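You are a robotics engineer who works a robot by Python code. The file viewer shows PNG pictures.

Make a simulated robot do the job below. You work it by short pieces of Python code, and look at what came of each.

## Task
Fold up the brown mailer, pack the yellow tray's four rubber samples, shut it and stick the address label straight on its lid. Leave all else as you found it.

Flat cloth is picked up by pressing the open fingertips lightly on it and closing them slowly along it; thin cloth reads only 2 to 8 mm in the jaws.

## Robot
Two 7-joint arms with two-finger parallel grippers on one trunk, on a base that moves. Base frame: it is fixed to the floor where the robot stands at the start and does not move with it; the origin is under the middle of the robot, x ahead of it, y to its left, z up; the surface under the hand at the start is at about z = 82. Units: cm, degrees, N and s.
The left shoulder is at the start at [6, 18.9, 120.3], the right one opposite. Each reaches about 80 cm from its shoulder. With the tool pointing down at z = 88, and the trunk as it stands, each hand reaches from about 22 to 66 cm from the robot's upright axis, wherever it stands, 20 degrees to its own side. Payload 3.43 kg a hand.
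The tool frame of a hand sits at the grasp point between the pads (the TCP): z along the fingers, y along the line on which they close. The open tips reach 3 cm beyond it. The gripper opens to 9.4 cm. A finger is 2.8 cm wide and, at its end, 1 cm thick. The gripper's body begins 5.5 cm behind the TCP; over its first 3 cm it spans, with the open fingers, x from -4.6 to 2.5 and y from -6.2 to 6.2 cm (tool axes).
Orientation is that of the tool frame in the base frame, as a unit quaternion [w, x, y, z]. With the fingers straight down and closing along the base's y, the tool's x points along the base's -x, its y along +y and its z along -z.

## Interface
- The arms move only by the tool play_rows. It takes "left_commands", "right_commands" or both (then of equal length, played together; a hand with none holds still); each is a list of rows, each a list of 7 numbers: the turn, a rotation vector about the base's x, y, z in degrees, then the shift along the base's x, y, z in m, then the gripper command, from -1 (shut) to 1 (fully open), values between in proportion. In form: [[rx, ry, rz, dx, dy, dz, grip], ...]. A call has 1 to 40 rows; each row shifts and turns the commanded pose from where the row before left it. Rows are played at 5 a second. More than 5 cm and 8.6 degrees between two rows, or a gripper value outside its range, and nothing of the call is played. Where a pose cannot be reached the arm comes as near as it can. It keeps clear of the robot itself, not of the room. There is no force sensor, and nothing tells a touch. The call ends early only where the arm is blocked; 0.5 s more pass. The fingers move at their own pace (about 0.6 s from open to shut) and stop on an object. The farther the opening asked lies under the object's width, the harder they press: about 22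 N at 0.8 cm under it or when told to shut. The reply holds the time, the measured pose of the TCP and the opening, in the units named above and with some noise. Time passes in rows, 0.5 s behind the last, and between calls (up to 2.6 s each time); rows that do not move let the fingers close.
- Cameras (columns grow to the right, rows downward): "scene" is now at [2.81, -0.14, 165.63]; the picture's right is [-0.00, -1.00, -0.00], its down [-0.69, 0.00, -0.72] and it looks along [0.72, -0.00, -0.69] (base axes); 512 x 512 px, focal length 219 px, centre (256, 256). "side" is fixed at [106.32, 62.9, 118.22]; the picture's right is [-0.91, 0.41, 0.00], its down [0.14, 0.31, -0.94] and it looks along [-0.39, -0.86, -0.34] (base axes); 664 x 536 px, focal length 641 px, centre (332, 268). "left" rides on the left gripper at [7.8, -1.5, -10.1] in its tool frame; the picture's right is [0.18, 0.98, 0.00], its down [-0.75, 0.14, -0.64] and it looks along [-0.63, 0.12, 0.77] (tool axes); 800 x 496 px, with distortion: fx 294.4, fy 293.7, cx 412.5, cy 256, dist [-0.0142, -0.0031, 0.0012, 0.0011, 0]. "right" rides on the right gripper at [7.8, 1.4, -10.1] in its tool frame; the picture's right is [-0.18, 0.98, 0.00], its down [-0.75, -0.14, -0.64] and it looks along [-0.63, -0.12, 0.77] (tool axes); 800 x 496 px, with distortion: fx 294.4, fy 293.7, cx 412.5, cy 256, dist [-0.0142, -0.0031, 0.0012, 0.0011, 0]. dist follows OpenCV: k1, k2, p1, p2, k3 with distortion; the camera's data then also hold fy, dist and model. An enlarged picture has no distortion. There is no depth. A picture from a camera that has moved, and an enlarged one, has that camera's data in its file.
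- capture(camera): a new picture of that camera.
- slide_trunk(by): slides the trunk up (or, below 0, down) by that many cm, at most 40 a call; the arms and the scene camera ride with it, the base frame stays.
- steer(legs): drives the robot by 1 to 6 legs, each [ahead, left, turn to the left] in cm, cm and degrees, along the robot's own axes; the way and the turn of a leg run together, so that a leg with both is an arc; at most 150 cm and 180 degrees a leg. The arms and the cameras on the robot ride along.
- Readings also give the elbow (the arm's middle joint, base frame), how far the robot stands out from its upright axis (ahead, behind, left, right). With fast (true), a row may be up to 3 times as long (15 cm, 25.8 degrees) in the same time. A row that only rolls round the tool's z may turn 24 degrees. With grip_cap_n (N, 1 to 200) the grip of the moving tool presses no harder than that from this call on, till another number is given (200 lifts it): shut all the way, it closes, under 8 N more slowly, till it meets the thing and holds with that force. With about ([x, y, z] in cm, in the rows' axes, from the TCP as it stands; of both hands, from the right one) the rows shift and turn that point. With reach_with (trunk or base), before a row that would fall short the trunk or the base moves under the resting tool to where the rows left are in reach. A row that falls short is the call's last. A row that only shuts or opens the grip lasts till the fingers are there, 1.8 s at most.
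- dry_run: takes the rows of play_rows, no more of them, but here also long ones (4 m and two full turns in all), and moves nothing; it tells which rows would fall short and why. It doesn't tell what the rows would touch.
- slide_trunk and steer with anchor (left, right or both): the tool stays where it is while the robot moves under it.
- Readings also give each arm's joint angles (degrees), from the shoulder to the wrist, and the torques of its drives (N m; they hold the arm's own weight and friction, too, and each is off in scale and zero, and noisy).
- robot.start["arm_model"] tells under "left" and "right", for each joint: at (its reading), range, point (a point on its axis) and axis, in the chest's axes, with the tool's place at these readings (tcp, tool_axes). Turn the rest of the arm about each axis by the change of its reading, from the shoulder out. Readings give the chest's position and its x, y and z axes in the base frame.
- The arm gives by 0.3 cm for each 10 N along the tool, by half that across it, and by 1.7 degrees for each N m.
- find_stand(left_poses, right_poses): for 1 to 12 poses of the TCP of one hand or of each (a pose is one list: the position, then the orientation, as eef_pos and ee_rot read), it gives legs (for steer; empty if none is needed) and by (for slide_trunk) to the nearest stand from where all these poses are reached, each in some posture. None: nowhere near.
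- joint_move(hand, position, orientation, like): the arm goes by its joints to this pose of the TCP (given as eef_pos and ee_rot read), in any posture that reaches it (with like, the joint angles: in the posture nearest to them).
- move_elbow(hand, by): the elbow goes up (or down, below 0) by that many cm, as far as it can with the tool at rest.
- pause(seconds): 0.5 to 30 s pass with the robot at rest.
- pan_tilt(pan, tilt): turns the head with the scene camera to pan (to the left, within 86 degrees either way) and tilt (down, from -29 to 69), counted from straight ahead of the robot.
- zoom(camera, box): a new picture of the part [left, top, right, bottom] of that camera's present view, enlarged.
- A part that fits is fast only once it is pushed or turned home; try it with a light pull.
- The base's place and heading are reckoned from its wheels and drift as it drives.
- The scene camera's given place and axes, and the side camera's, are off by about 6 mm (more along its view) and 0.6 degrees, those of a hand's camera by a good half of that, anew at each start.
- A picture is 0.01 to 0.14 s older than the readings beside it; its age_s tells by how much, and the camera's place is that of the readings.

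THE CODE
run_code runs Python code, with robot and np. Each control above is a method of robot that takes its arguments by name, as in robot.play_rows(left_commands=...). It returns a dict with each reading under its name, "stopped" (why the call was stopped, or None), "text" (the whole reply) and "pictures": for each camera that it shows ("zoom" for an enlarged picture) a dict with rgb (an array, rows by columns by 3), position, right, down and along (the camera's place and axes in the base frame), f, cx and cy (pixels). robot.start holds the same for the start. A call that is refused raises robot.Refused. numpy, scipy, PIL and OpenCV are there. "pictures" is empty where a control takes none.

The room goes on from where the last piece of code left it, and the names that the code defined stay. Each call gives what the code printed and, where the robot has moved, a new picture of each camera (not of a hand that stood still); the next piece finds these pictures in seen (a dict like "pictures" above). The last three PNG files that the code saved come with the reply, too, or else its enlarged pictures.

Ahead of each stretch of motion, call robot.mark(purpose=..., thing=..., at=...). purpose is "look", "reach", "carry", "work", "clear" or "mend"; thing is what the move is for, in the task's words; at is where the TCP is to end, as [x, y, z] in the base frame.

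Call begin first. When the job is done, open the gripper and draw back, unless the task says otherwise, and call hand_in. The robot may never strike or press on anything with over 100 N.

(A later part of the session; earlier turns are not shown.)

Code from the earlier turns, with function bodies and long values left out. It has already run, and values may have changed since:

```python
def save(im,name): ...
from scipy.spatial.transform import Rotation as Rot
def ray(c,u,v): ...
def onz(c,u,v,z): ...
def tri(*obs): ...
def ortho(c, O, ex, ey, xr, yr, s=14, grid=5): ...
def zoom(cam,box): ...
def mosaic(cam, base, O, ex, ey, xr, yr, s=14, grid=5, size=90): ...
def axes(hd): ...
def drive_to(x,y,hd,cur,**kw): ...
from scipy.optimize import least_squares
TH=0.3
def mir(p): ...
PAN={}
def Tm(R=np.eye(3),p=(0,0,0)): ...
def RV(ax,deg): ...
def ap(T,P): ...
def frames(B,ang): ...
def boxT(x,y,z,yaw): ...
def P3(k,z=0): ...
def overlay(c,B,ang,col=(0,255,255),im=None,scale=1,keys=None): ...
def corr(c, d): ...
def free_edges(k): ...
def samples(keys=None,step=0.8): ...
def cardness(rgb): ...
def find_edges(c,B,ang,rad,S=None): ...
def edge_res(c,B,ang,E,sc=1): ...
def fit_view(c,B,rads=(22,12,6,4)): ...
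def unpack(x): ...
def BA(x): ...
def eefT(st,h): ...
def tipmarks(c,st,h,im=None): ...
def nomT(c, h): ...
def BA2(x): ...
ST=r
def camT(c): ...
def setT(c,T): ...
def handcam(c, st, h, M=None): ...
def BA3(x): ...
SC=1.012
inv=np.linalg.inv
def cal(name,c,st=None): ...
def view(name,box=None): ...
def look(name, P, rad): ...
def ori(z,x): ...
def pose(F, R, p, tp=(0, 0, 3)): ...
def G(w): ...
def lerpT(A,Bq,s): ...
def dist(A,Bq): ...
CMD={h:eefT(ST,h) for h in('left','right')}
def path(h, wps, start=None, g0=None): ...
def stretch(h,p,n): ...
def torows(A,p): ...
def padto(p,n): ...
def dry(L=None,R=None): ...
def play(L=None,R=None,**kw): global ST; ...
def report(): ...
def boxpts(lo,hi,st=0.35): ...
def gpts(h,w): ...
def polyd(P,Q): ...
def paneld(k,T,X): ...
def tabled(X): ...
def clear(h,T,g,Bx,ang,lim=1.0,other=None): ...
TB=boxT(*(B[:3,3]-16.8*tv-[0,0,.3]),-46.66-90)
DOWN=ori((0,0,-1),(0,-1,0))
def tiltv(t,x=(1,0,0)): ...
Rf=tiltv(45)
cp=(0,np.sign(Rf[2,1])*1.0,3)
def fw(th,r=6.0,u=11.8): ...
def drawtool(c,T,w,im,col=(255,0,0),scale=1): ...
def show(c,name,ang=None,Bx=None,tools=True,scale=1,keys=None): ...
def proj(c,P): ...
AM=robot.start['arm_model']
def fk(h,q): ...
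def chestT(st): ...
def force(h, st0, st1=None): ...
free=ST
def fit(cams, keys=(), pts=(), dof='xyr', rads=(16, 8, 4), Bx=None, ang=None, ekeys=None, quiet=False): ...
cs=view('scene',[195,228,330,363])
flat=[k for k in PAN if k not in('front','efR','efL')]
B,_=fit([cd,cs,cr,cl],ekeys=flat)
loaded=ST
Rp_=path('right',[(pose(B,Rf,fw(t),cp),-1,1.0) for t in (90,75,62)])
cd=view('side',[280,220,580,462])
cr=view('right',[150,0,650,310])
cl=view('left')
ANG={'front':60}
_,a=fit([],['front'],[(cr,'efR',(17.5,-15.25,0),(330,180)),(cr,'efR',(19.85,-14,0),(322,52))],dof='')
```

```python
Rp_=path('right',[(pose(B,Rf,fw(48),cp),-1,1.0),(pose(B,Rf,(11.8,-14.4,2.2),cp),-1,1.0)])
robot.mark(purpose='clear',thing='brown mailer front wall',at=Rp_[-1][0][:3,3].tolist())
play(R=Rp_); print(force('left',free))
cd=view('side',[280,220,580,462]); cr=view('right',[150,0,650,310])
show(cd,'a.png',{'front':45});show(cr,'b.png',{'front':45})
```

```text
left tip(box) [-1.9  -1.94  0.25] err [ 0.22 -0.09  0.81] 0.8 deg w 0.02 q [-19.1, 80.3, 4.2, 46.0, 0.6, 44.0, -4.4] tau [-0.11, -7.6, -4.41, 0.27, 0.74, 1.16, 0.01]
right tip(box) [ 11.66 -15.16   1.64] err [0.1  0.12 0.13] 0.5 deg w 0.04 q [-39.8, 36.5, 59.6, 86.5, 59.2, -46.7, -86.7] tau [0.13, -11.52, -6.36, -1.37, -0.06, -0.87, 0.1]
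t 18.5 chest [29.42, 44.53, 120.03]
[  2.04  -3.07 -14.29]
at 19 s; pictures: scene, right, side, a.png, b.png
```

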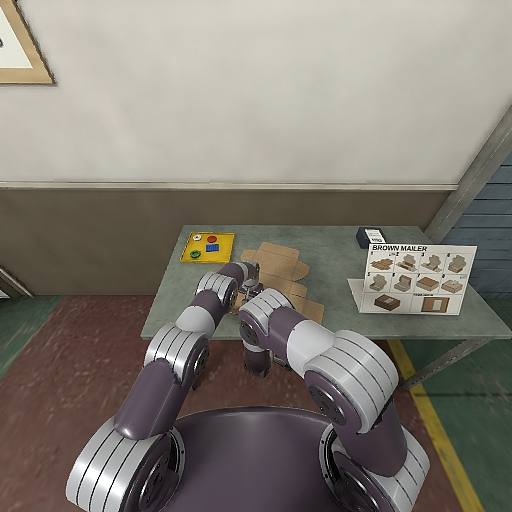

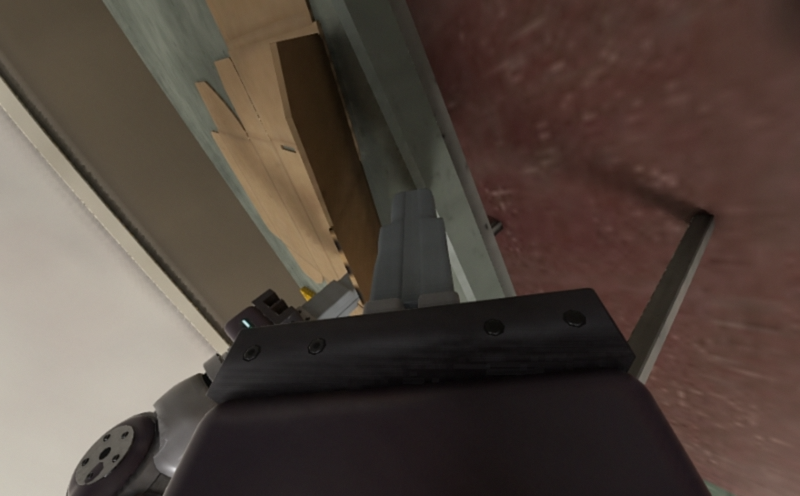

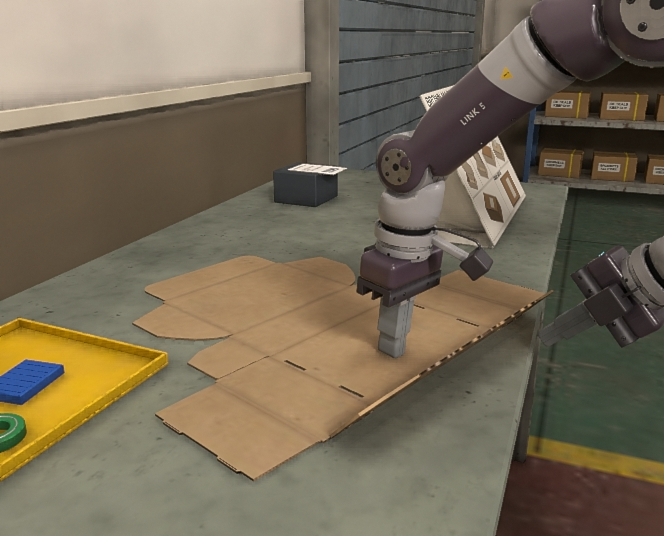

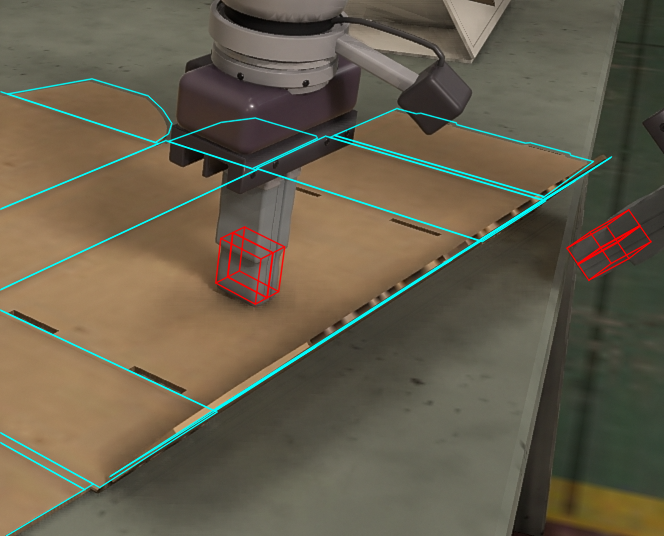

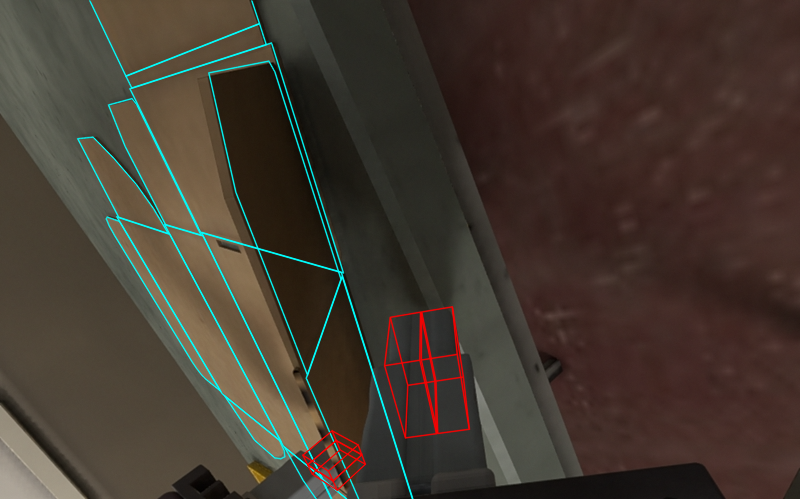

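```python
_,a=fit([],['front'],[(cd,'efL',(-19.85,-14,0),(174,430)),(cr,'efR',(19.85,-14,0),(199,78))],dof='',ang={'front':48})
ANG={'front':a['front']}
def touch(h,R,Bx,k,ang,pt,w=0.0,side=-1,gap=0.0,which=None,ch=0.25):
    # tool pose (orientation R in box axes) whose fingertips touch panel k's outer face (side=-1) at blank point pt
    F=frames(Bx,ang)[k]; n=F[:3,2]*side; Rw=Bx[:3,:3]@R
    ys=[w/2+1-ch,w/2,-w/2,-w/2-1+ch] if which is None else [which*(w/2+1-ch),which*w/2]
    V=np.array([(x,y,3-ch) for x in(-1.4+ch,1.4-ch) for y in ys]); d=V@Rw.T@n
    wt=np.exp(-(d-d.min())/0.15); c=(V*wt[:,None]).sum(0)/wt.sum()
    P=ap(F,[pt[0],pt[1],-TH if side<0 else 0])+n*(gap+ch+(Rw@c)@n-d.min())
    return Tm(Rw,P-Rw@c)
Rl=tiltv(14,(0,-1,0))
pinA=pose(B,Rl,(0,2.2,-0.62),(1.3,0,3))
Lp=path('left',[(pose(B,tiltv(7,(0,-1,0)),(-1.5,-1,1.2)),-1,1.0),(pose(B,Rl,(0,2.2,0.9),(1.3,0,3)),-1,1.5),(pinA,-1,0.6)])
ths=list(range(50,146,5))
w=[(touch('right',tiltv(np.interp(t,[50,90,145],[45,45,12])),B,'front',{'front':t},(10.8,-14.3)),-1,1.1,5) for t in ths]
for t,(T,g,_,_) in list(zip(ths,w))[::3]+[(145,w[-1])]: print(t,ap(inv(B)@T,[0,0,3]),clear('right',T,g,B,{'front':t},other=(pinA,-1)),clear('left',pinA,-1,B,{'front':t})[2:])
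Rp_=path('right',w); dry(L=Lp,R=Rp_)
```

```text
fit  [] {'front': 47.6} [] pts [ 1.5 -1.7 -0.2 -2.6]
50 [ 10.8  -12.77   3.59] ['f+/front 0.98', 'f+/efR 0.98', 'f-/front -0.02', 'f-/efR 0.08'] ['f-/table -0.34', 'f-/base -0.14']
65 [ 10.8  -11.47   4.55] ['f+/front 0.87', 'f+/efR 0.87', 'f-/front -0.07', 'f-/efR 0.08'] ['f-/table -0.34', 'f-/base -0.14']
80 [10.8  -9.97  5.14] ['f+/front 0.72', 'f+/efR 0.72', 'f-/front -0.10', 'f-/efR 0.08', 'hands 4.6'] ['f-/table -0.34', 'f-/base -0.14']
95 [10.8  -8.41  5.35] ['f+/front 0.58', 'f+/efR 0.58', 'f-/front -0.10', 'f-/efR 0.08', 'hands 3.2'] ['f-/table -0.34', 'f-/base -0.14']
110 [10.8  -6.91  5.19] ['f+/front 0.50', 'f+/efR 0.51', 'f-/front -0.10', 'f-/efR 0.08', 'hands 2.7'] ['f-/table -0.34', 'f-/base -0.14']
125 [10.8  -5.49  4.65] ['f+/front 0.42', 'f+/efR 0.43', 'f-/front -0.09', 'f-/efR 0.08', 'hands 2.7'] ['f-/table -0.34', 'f-/base -0.14']
140 [10.8  -4.26  3.76] ['f+/front 0.34', 'f+/efR 0.35', 'f-/front -0.08', 'f-/efR 0.08', 'hands 2.7'] ['f-/table -0.34', 'f-/base -0.14']
145 [10.8 -3.9  3.4] ['f+/front 0.31', 'f+/efR 0.32', 'f-/front -0.08', 'f-/efR 0.08', 'hands 1.9'] ['f-/table -0.34', 'f-/base -0.14']
left 8 rows: every row is in reach
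right 14 rows: right hand would fall short: row 14 (row 14: joint 7 at its end (1 is at the shoulder); short by 0.9 cm and 5.0 degrees; another posture of the arm reaches the last pose; with reach_with the robot looks for a place from which the rows are in reach)
at 19 s; pictures: scene, side
```

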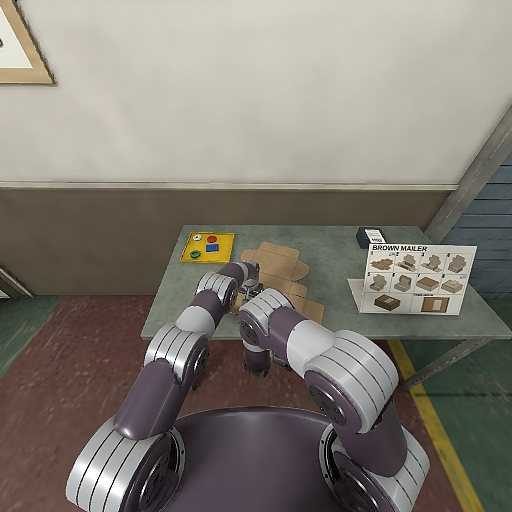

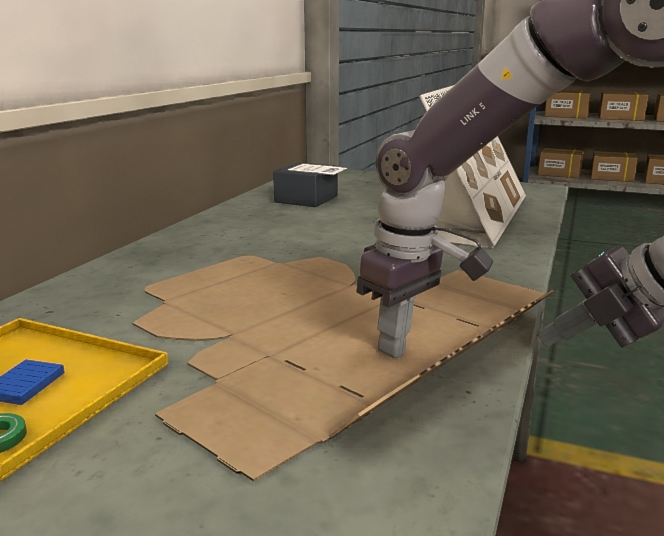

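```python
def ik(h,T,q,C=None,it=30):
    C=chestT(ST) if C is None else C; Tc=inv(C)@T; q=np.array(q,float); rg=np.array(AM[h]['range'])
    for _ in range(it):
        Tq,ax,pt=fk(h,q)
        e=np.r_[(Tc[:3,3]-Tq[:3,3])/100,0.2*Rot.from_matrix(Tc[:3,:3]@Tq[:3,:3].T).as_rotvec()]
        if np.linalg.norm(e)<2e-4: break
        J=np.vstack([np.cross(ax,(Tq[:3,3]-pt)/100).T,0.2*ax.T]); W=np.ones(7)
        for _2 in range(3):
            Jw=J*W; dq=np.degrees(W*(Jw.T@np.linalg.solve(Jw@Jw.T+1e-4*np.eye(6),e)))
            bad=((q<=rg[:,0]+1)&(dq<0))|((q>=rg[:,1]-1)&(dq>0))
            if not bad.any(): break
            W[bad]=0
        q=np.clip(q+np.clip(dq,-12,12),rg[:,0]+1,rg[:,1]-1)
    return q,np.linalg.norm(e)*100
def simq(h,p,every=3,q=None,C=None):
    q=ST[h+'_joint angles'] if q is None else q
    for i,(T,g) in enumerate(p):
        q,e=ik(h,T,q,C)
        if every and (i%every==0 or i==len(p)-1): print(i,q.round(0),'%.1f'%e if e>0.1 else '')
    return q
def tdir(t,az,x):
    t,az=np.radians([t,az]); return ori((np.sin(t)*np.sin(az),np.sin(t)*np.cos(az),-np.cos(t)),x)   # az: 0 = +v, 90 = +u
def Rfold(t): return tdir(np.interp(t,[50,100,145],[45,47,20]),np.interp(t,[50,95],[0,-33]),(1,np.interp(t,[50,95,145],[0,0.2,0.1]),0))
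w=[(touch('right',Rfold(t),B,'front',{'front':t},(10.8,-14.3)),-1,1.1,6) for t in ths]
for t,(T,g,_,_) in list(zip(ths,w))[::3]+[(145,w[-1])]: print(t,ap(inv(B)@T,[0,0,3]),clear('right',T,g,B,{'front':t},other=(pinA,-1)))
Rp_=path('right',w); q=simq('right',Rp_)
nxt=path('right',[(pose(B,tdir(5,-33,(1,0,0)),(10,-8,9)),0,2),(pose(B,ori((0,0,-1),(1,0,0)),(0,-8,4)),0,2)],start=Rp_[-1][0],g0=-1)
simq('right',nxt,q=q);dry(R=Rp_+nxt)
```

```text
50 [ 10.8  -12.77   3.59] ['f+/front 0.98', 'f+/efR 0.98', 'f-/front -0.02', 'f-/efR 0.08']
65 [ 10.11 -11.6    4.57] ['f+/front 0.84', 'f-/front -0.09', 'f-/efR 0.73']
80 [  9.76 -10.27   5.27] ['f+/front 0.67', 'f-/front -0.14']
95 [ 9.76 -8.82  5.57] ['f+/front 0.46', 'f-/front -0.13']
110 [ 9.74 -7.21  5.42] ['f+/front 0.35', 'f-/front -0.14']
125 [ 9.72 -5.69  4.87] ['f+/front 0.28', 'f-/front -0.15', 'hands 4.2']
140 [ 9.74 -4.34  3.95] ['f+/front 0.21', 'f-/front -0.12', 'hands 3.5']
145 [ 9.76 -3.94  3.56] ['f+/front 0.18', 'f-/front -0.11', 'hands 3.3']
0 [-38.  36.  59.  87.  58. -46. -88.] 
3 [-33.  31.  60.  88.  47. -45. -88.] 
6 [-18.  24.  67.  87.   9. -44. -77.] 
9 [-12.  27.  58.  83.   1. -24. -70.] 
12 [-10.  39.  43.  74.   6.   4. -72.] 
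0 [-11.  39.  37.  79.  -0.  10. -62.] 
3 [-14.  38.  31.  77.  -0.  29. -54.] 
6 [-19.  50.  26.  65.  -0.  37. -49.] 
8 [-22.  60.  21.  56.   0.  43. -46.] 
right 22 rows: right hand would fall short: row 20, 21, 22 (row 20: the arm would meet the other arm; short by 2.0 cm and 1.0 degrees; no clear posture reaches the last pose from here; it does with the base 7.1 cm ahead and 7.1 to the left; it does with the tool turned by [-28.0, -11.0, 0.0] degrees about the base axes; with reach_with the robot looks for a place from which the rows are in reach)
at 19 s; pictures: scene, side
```

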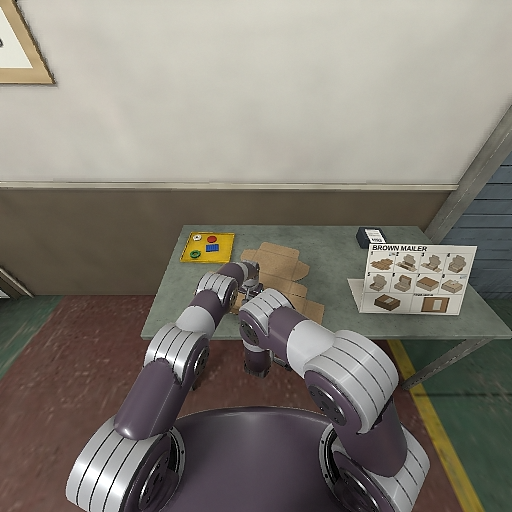

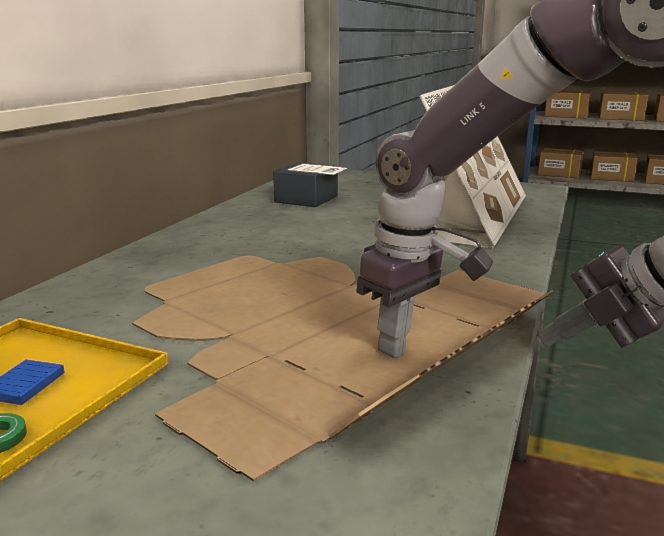

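```python
robot.mark(purpose='reach',thing='brown mailer base',at=pinA[:3,3].tolist())
R0=path('right',[(touch('right',Rfold(48),B,'front',{'front':46},(10.8,-14.3),gap=0.3),-1,0.4)])
play(L=Lp,R=R0)
ths=list(range(50,146,5))+[149]
w=[(touch('right',Rfold(t),B,'front',{'front':t},(10.8,-14.3)),-1,1.0,5) for t in ths]
Rp_=path('right',w)
robot.mark(purpose='work',thing='brown mailer front wall',at=Rp_[-1][0][:3,3].tolist())
play(R=Rp_)
cd=view('side',[120,200,600,536]); cr=view('right',[150,0,650,310]); cs=view('scene',[195,228,330,363]); cl=view('left')
ANG={'front':145}
B,_=fit([cd,cs,cr,cl],ekeys=flat)
show(cd,'a.png');show(cr,'b.png');show(cl,'c.png')
```

```text
left tip(box) [-0.06  3.37  0.4 ] err [0.01 0.12 0.7 ] 0.3 deg w 0.02 q [-21.2, 89.5, -0.9, 34.1, 0.0, 43.2, -0.6] tau [0.23, -11.92, -8.16, -3.51, 0.5, -0.53, -0.01]
right tip(box) [ 10.84 -13.29   3.38] err [-0.04  0.    0.29] 0.3 deg w 0.04 q [-37.3, 35.0, 56.6, 87.3, 59.8, -44.7, -91.1] tau [0.53, -11.01, -7.29, -2.17, -0.09, -0.9, 0.04]
t 20.5 chest [29.12, 44.63, 120.04]
left tip(box) [0.07 3.73 0.35] err [ 0.03 -0.23  0.64] 0.8 deg w 0.02 q [-21.2, 88.6, -0.5, 34.8, 0.1, 42.3, -0.6] tau [1.02, -9.3, -5.6, -0.51, 0.17, 1.28, -0.14]
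right tip(box) [ 9.87 -3.8   3.62] err [-0.17  0.14  0.37] 0.3 deg w 0.04 q [-10.2, 36.8, 46.4, 71.0, 4.3, 6.0, -69.5] tau [3.08, -12.35, -9.03, -5.24, -0.12, -1.18, 0.01]
t 23.5 chest [29.23, 44.59, 119.78]
fit xyr [0.32 0.44 1.69] {} [(83, 1.19), (92, 0.49), (23, 0.28), (30, 1.08)] pts
at 24 s; pictures: scene, right, left, side, a.png, b.png, c.png
```

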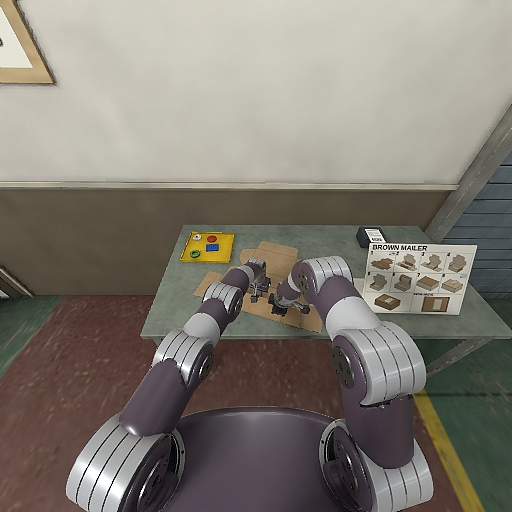

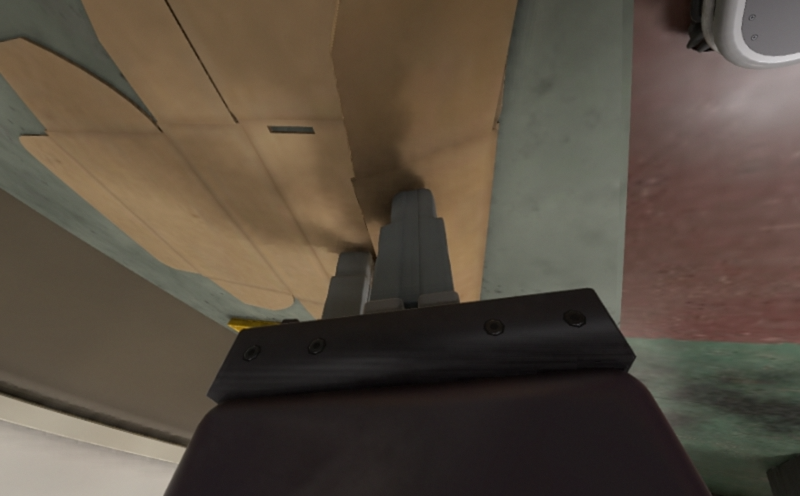

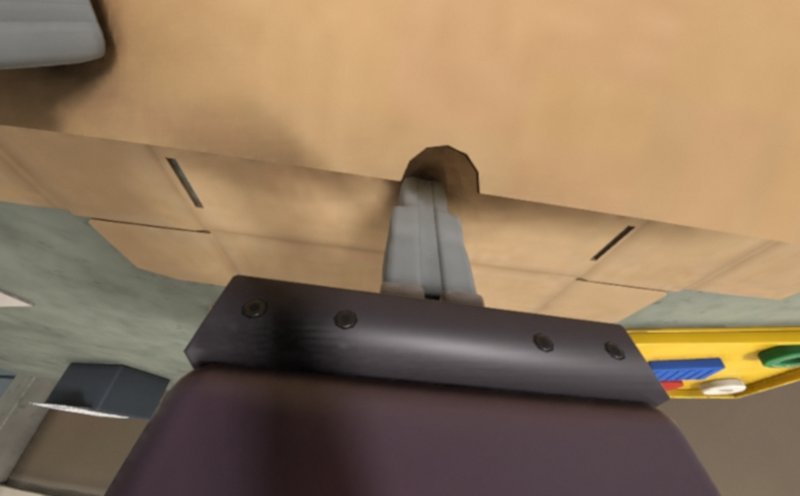

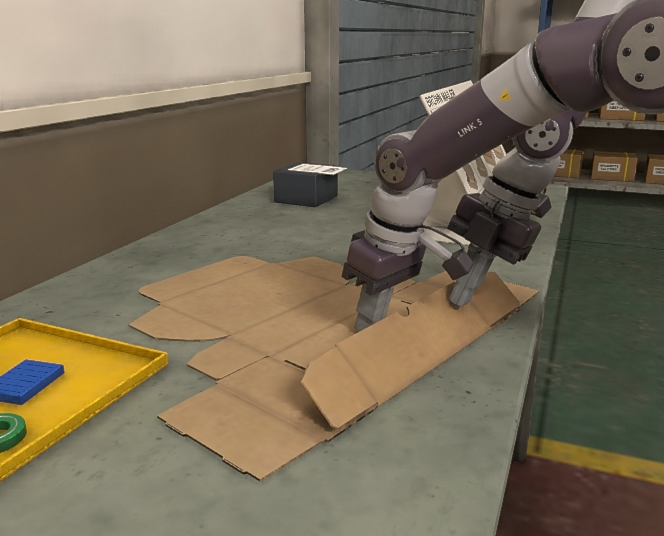

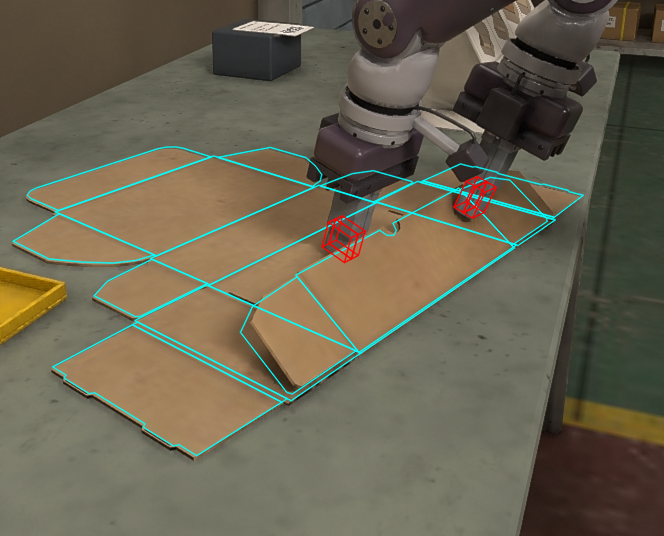

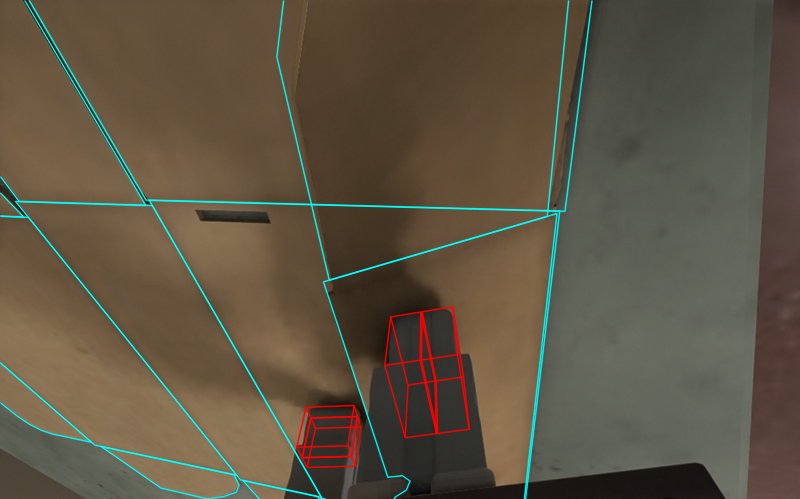

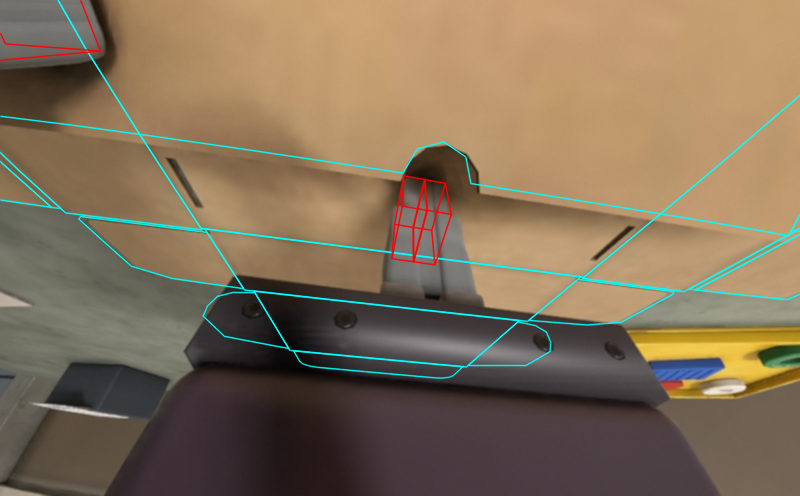

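```python
c1=view('side',[285,325,435,446]); show(c1,'a.png',{'front':139},tools=False); save(c1['rgb'],'b.png')
c2=view('right',[300,0,560,161]); show(c2,'c.png',{'front':139},tools=False)
```

```text
at 24 s; pictures: a.png, b.png, c.png
```

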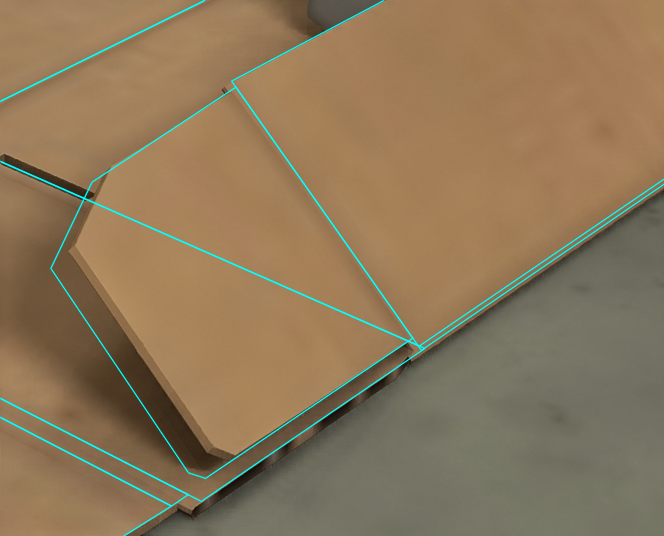

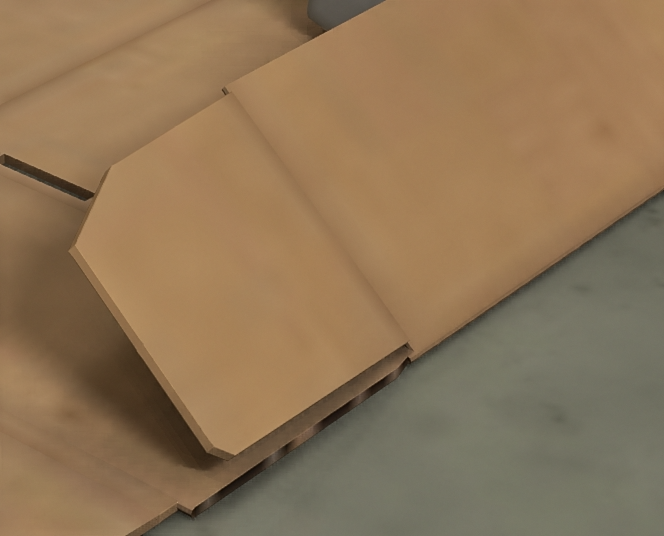

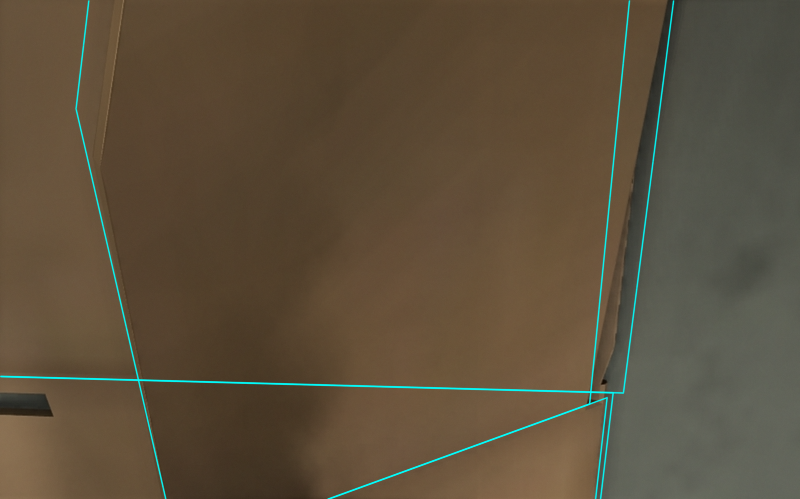

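```python
loaded=ST
Rr=Rfold(149)
w=[(touch('right',Rr,B,'front',{'front':t},(10.3,-14.3)),-1,1.3,5) for t in (130,115,100,85)]
w.append((pose(B,Rr,(10,-11.6,7.2)),-1,1.3))
print(ap(inv(B)@w[-2][0],[0,0,3]),clear('right',w[-1][0],-1,B,{'front':75}))
Rp_=path('right',w)
robot.mark(purpose='clear',thing='brown mailer front wall',at=Rp_[-1][0][:3,3].tolist())
play(R=Rp_)
cd=view('side',[280,220,580,462]); cr=view('right',[150,0,650,310])
show(cd,'a.png',{'front':80});show(cr,'b.png',{'front':80})
```

```text
[ 9.46 -9.89  5.6 ] ['f-/front 0.14']
left tip(box) [-0.16  3.29  0.34] err [ 0.03 -0.24  0.63] 0.6 deg w 0.02 q [-21.2, 90.1, -1.6, 34.4, 0.1, 42.6, -0.6] tau [0.97, -9.56, -5.36, -0.15, 0.34, 0.91, -0.12]
right tip(box) [ 10.02 -11.61   7.42] err [-0.02 -0.01  0.22] 0.4 deg w 0.04 q [-15.0, 27.6, 41.0, 95.8, 8.5, -4.5, -70.6] tau [-0.26, -11.43, -8.38, -3.45, 0.0, -0.41, 0.05]
t 25.6 chest [29.28, 44.54, 120.24]
at 26 s; pictures: scene, right, side, a.png, b.png
```

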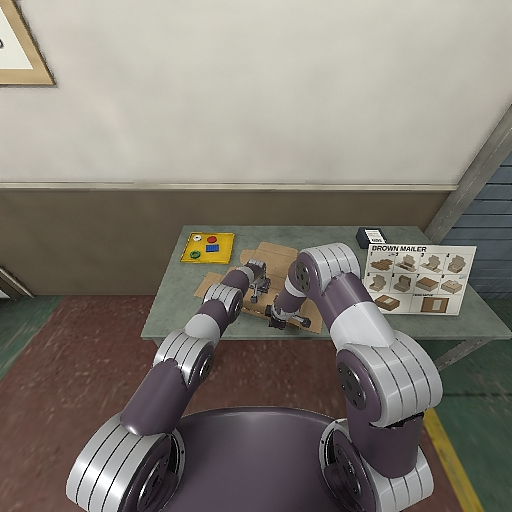

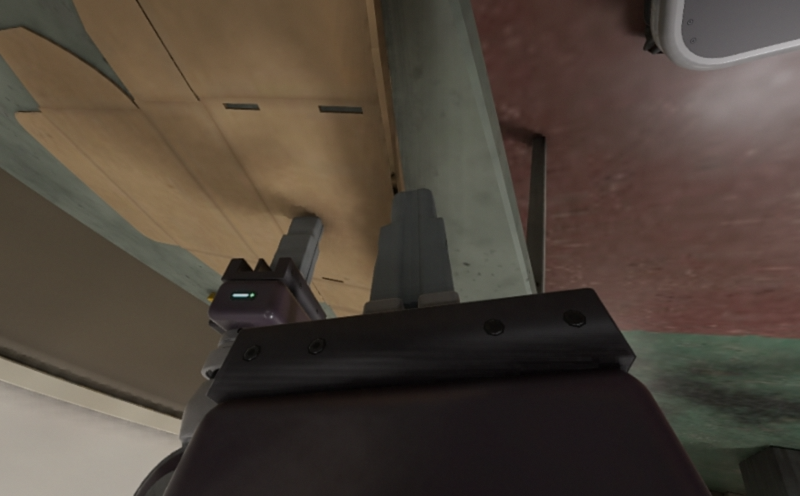

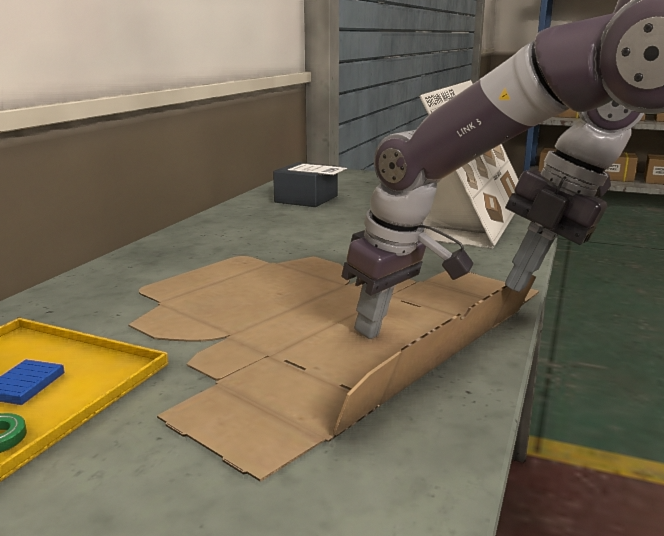

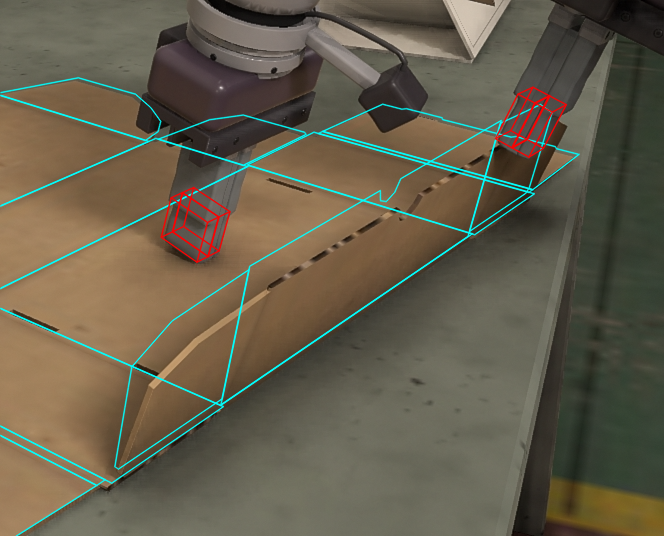

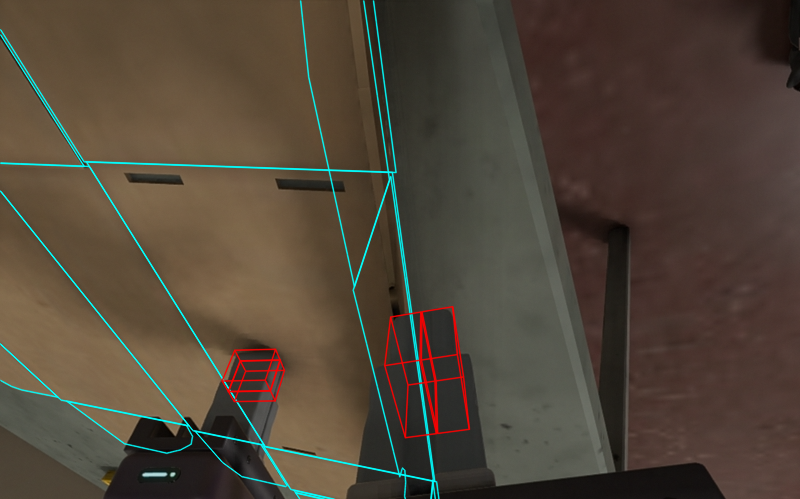

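```python
_,a=fit([],['front'],[(cd,'efL',(-19.85,-14,0),(149,385)),(cd,'front',(-12.13,-15.8,0),(267,288)),(cr,'front',(12.13,-15.8,0),(387,288))],dof='',ang={'front':70})
save(view('right',[345,140,475,221])['rgb'],'a.png'); save(view('side',[470,250,570,331])['rgb'],'b.png')
print(clear('right',eefT(ST,'right'),-1,B,a))
```

```text
fit  [] {'front': 71.3} [] pts [-0.6 -6.5  3.8 -8.5  3.8  0.4]
['f+/front 0.60', 'f-/front 0.17', 'f-/efR 1.00']
at 26 s; pictures: a.png, b.png
```

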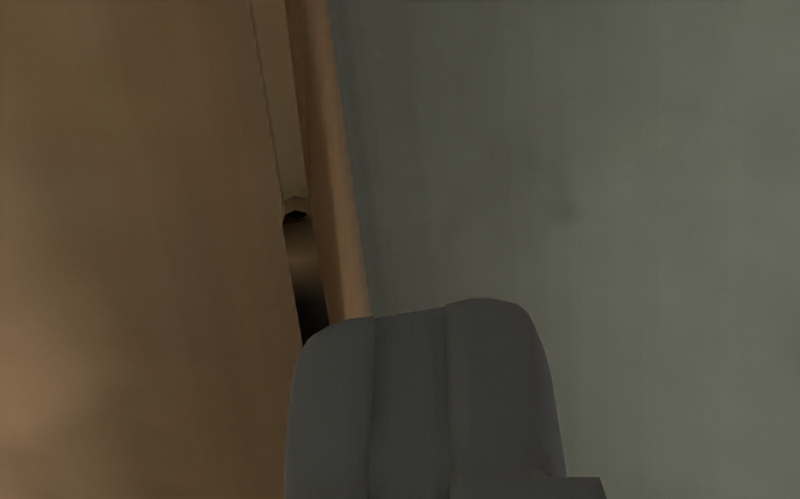

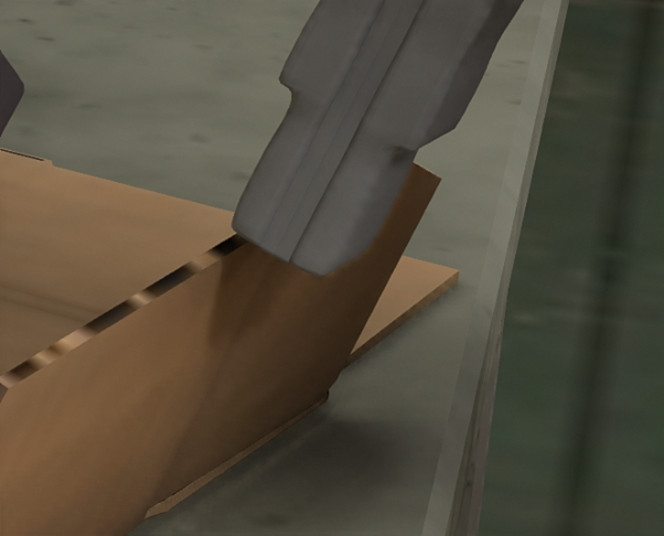

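```python
ANG={'front':70}
fr0=ST
w=[(pose(B,Rr,(10,-12.7,6.8)),-1,1.3),(touch('right',Rr,B,'front',{'front':70},(10.3,-14.5),gap=0.2),-1,1.3)]
w+=[(touch('right',Rr,B,'front',{'front':t},(10.3,-14.5)),-1,1.2 if t<150 else 0.7,5) for t in range(80,166,5)]
Rp_=path('right',w); dry(R=Rp_)
print(clear('right',w[-1][0],-1,B,{'front':165},other=(CMD['left'],-1)))
robot.mark(purpose='work',thing='brown mailer front wall',at=Rp_[-1][0][:3,3].tolist())
play(R=Rp_); print(force('right',fr0))
cd=view('side',[120,200,600,536]); cr=view('right',[150,0,650,310]); cs=view('scene',[195,228,330,363]); cl=view('left')
B,_=fit([cd,cs,cr,cl],ekeys=flat)
c1=view('side',[265,315,435,452]); show(c1,'a.png',{'front':160},tools=False); show(cr,'b.png',{'front':160})
```

```text
right 14 rows: every row is in reach
['f+/front -0.05', 'f-/front -0.00', 'hands 1.6']
left tip(box) [-0.09  2.93  0.38] err [-0.19  0.08  0.67] 0.9 deg w 0.02 q [-21.2, 88.5, 0.0, 34.4, 0.1, 42.3, -0.6] tau [0.59, -10.71, -5.88, -0.6, 0.31, 1.26, -0.07]
right tip(box) [ 9.22 -2.36  3.12] err [-0.07  0.22  1.24] 0.1 deg w 0.04 q [-8.6, 42.5, 41.7, 68.2, 11.5, 7.7, -79.9] tau [3.88, -7.54, -5.92, -4.74, -0.13, -1.7, 0.03]
t 28.9 chest [29.07, 44.76, 119.72]
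[  2.47  12.36 -15.11]
fit xyr [-0.02  0.56  2.07] {} [(86, 1.12), (97, 0.59), (32, 0.6)] pts
at 30 s; pictures: scene, right, side, a.png, b.png
```

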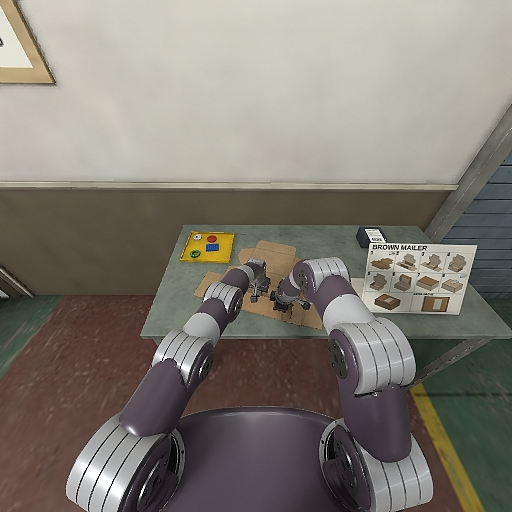

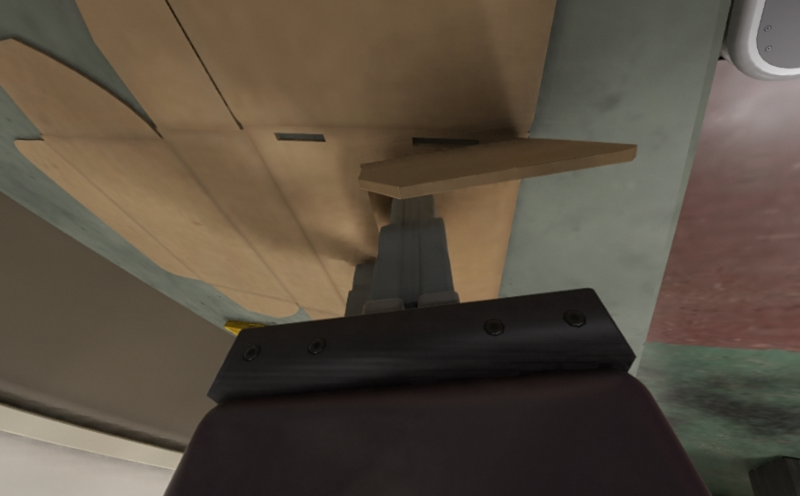

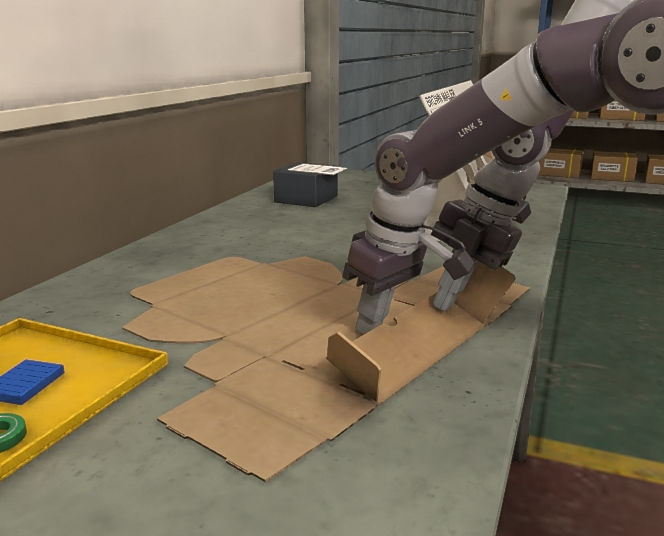

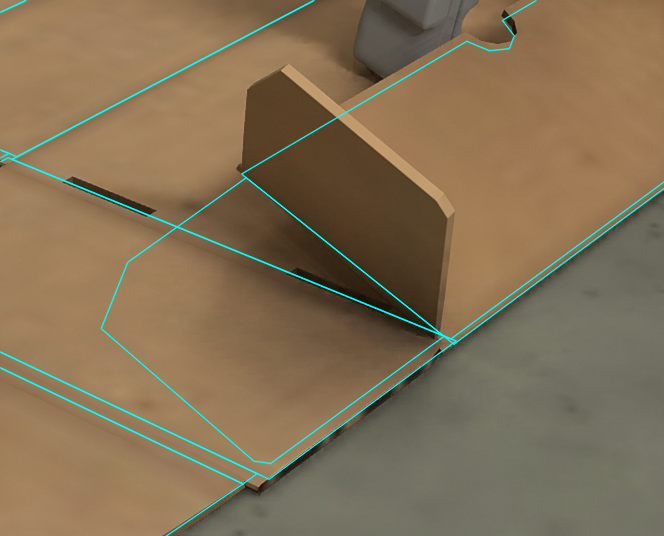

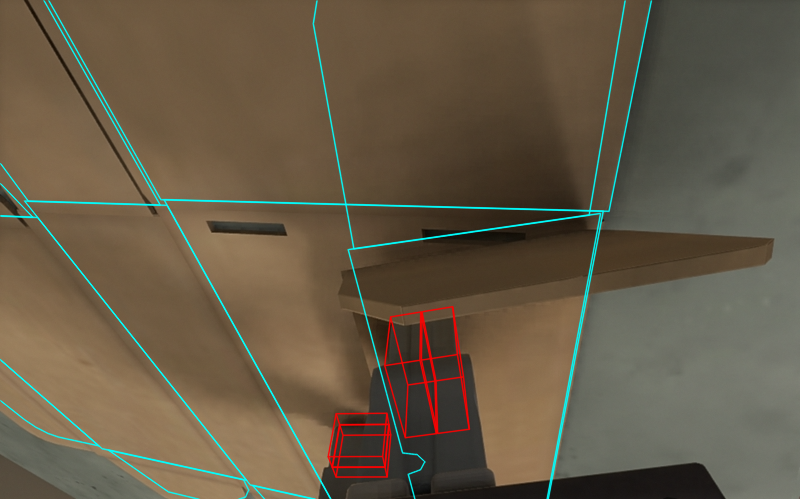

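```python
w=[(touch('right',Rr,B,'front',{'front':t},(9.6,-14.3)),-1,1.0,5) for t in (150,135,120,105,90,75,64)]
Rp_=path('right',w)
robot.mark(purpose='clear',thing='brown mailer front wall',at=Rp_[-1][0][:3,3].tolist())
play(R=Rp_)
cd=view('side',[280,220,580,462]); cr=view('right',[150,0,650,310])
show(cd,'a.png',{'front':78});show(cr,'b.png',{'front':78})
```

```text
left tip(box) [0.02 2.39 0.36] err [-0.17  0.04  0.66] 0.3 deg w 0.02 q [-21.2, 88.2, 0.0, 34.7, 0.1, 42.9, -0.6] tau [0.93, -11.3, -6.69, -1.68, 0.44, -0.09, -0.06]
right tip(box) [  9.11 -11.8    5.09] err [ 0.06 -0.14  0.3 ] 0.4 deg w 0.04 q [-14.7, 21.5, 59.4, 78.6, 16.0, 0.2, -80.5] tau [0.12, -11.02, -8.82, -3.68, -0.06, -0.42, 0.07]
t 32.5 chest [29.24, 44.64, 119.64]
at 33 s; pictures: scene, right, side, a.png, b.png
```

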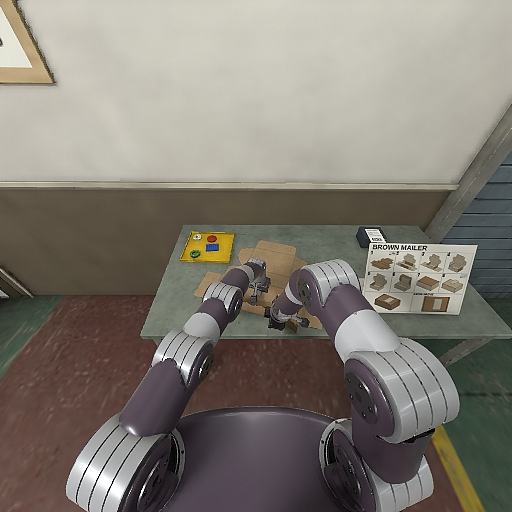

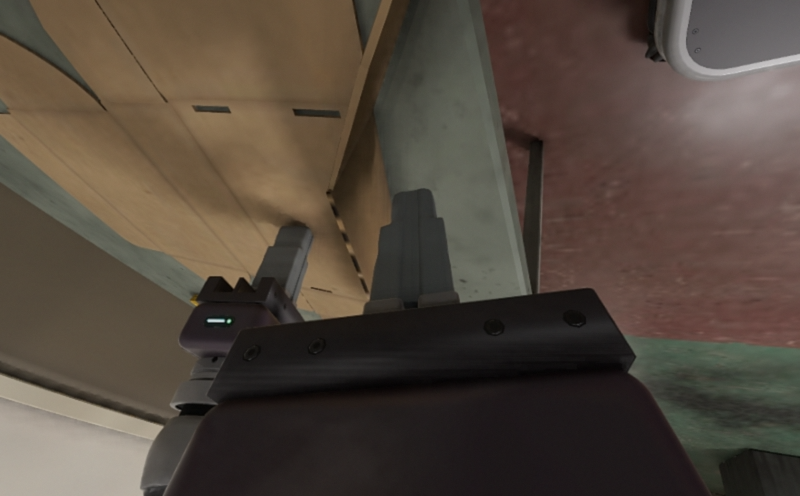

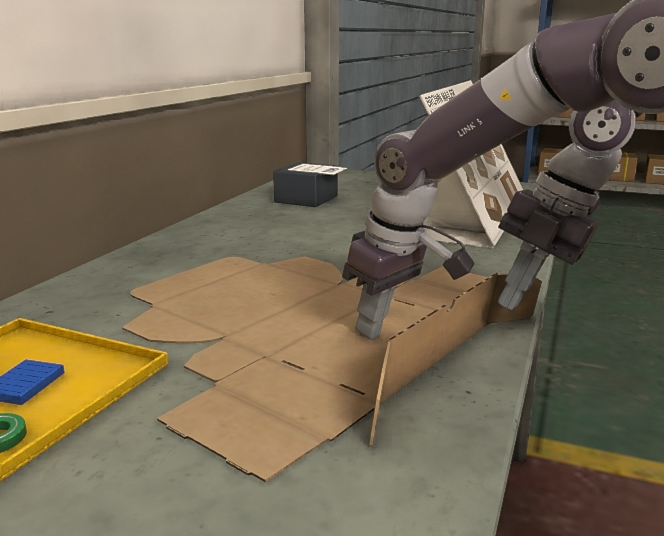

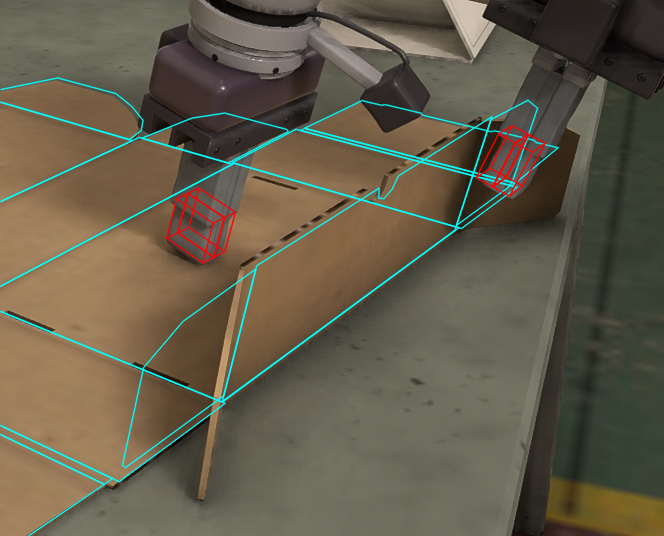

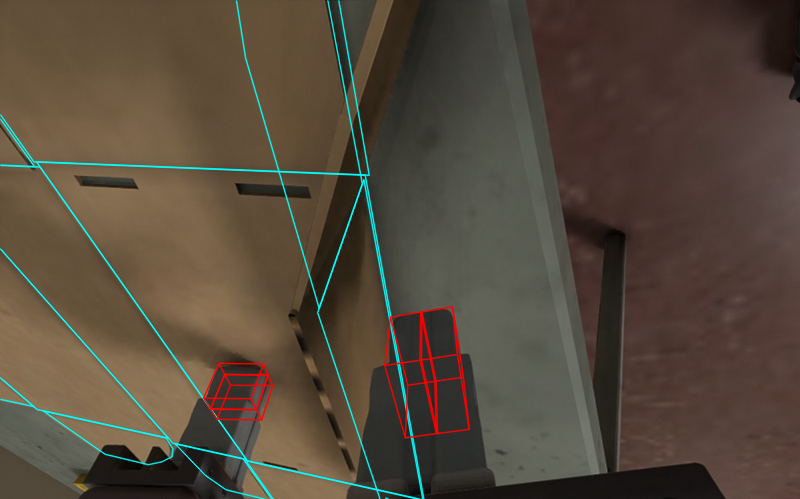

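```python
cd2=view('side',[120,200,600,536]); cs=view('scene',[195,228,330,363]); cl=view('left')
B,_=fit([cd2,cs,cr,cl],ekeys=flat)
_,ANG=fit([],['front','efL','efR'],[(cd,'efL',(-19.55,-8.4,0),(198,499)),(cd,'front',(-12.13,-15.8,0),(238,267)),(cr,'front',(12.13,-15.8,0),(289,316)),(cd,'efR',(19.85,-14,-.3),(579,134)),(cd,'efR',(19.55,-8.4,-.3),(558,217))],dof='',ang={'front':84,'efL':-38,'efR':-38})
_,a=fit([],['front','efL'],[(c1,'efL',(-19.85,-14,0),(281,69)),(c1,'efL',(-19.85,-8.7,0),(437,194)),(c1,'front',(-12.13,-15.8,0),(237,168))],dof='',ang={'front':155,'efL':-88})
def yaw(T): return float(np.degrees(np.arctan2(T[1,0],T[0,0])))
tgt=ap(B,[0,-45,0]); hd=yaw(B)+90
print(B[:3,3],yaw(B),tgt,hd,ap(inv(TB),tgt))
Cn=Tm(RV((0,0,1),hd),[tgt[0],tgt[1],120])
def ikq(h,T,q0=None,C=None):
    q=np.array(q0 if q0 is not None else [0,30,30,90,0,30,0.]); 
    C=chestT(ST) if C is None else C; A=C@fk(h,q)[0]
    for s in np.linspace(0,1,15)[1:]: q,e=ik(h,lerpT(A,T,s),q,C)
    return q.round(0),round(e,2)
for n,h,R,p in(('earR','right',tdir(10,-90,(0,-1,0)),(15.5,12.2,0)),('earR45','right',tdir(45,-90,(0,-1,0)),(6,12.2,4)),('sideR','right',tdir(10,-90,(0,-1,0)),(24,0,0)),('sideR45','right',tdir(45,-90,(0,-1,0)),(20,0,10)),('frontear','right',DOWN,(16,-15,1)),('gripL','left',DOWN,(-12.3,15,4)),('pin','left',DOWN,(0,2,0))):
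    print(n,*ikq(h,pose(B,R,p),C=Cn))
```

```text
fit xyr [0.02 0.04 0.04] {} [(87, 1.24), (104, 0.48), (12, 1.55), (32, 0.4)] pts 
fit  [] {'front': 83.4, 'efL': -27.1, 'efR': -28.3} [] pts [ 0.7 -3.   5.  -8.3  1.  -4.8  4.3 -3.7  0.9 -3.9]
fit  [] {'front': 158.8, 'efL': -62.4} [] pts [-2.6 -1.8  1.6  0.8  5.7  1.2]
[69.78 -1.93 82.28] -153.8534600848995 [49.95 38.46 82.28] -63.853460084899496 [-13.06 -25.05   0.3 ]
earR [  1.  69.  18.  52.  15.  42. -12.] 0.0
earR45 [  4.  84. -12.  73.  58.  54. -47.] 0.96
sideR [ 13.  46.  36.  77.  24.  24. -36.] 0.01
sideR45 [ 24.  66. -12. 106.  52.  54. -67.] 0.79
frontear [ -7.  27.  51. 107.  -0.  -6.   7.] 0.0
gripL [-7. 71. 11. 46. -0. 51.  7.] 0.0
pin [-25.  55.  27.  69.  -0.  29.  25.] 0.0
at 33 s; pictures: 146_zoom.png, 147_zoom.png
```

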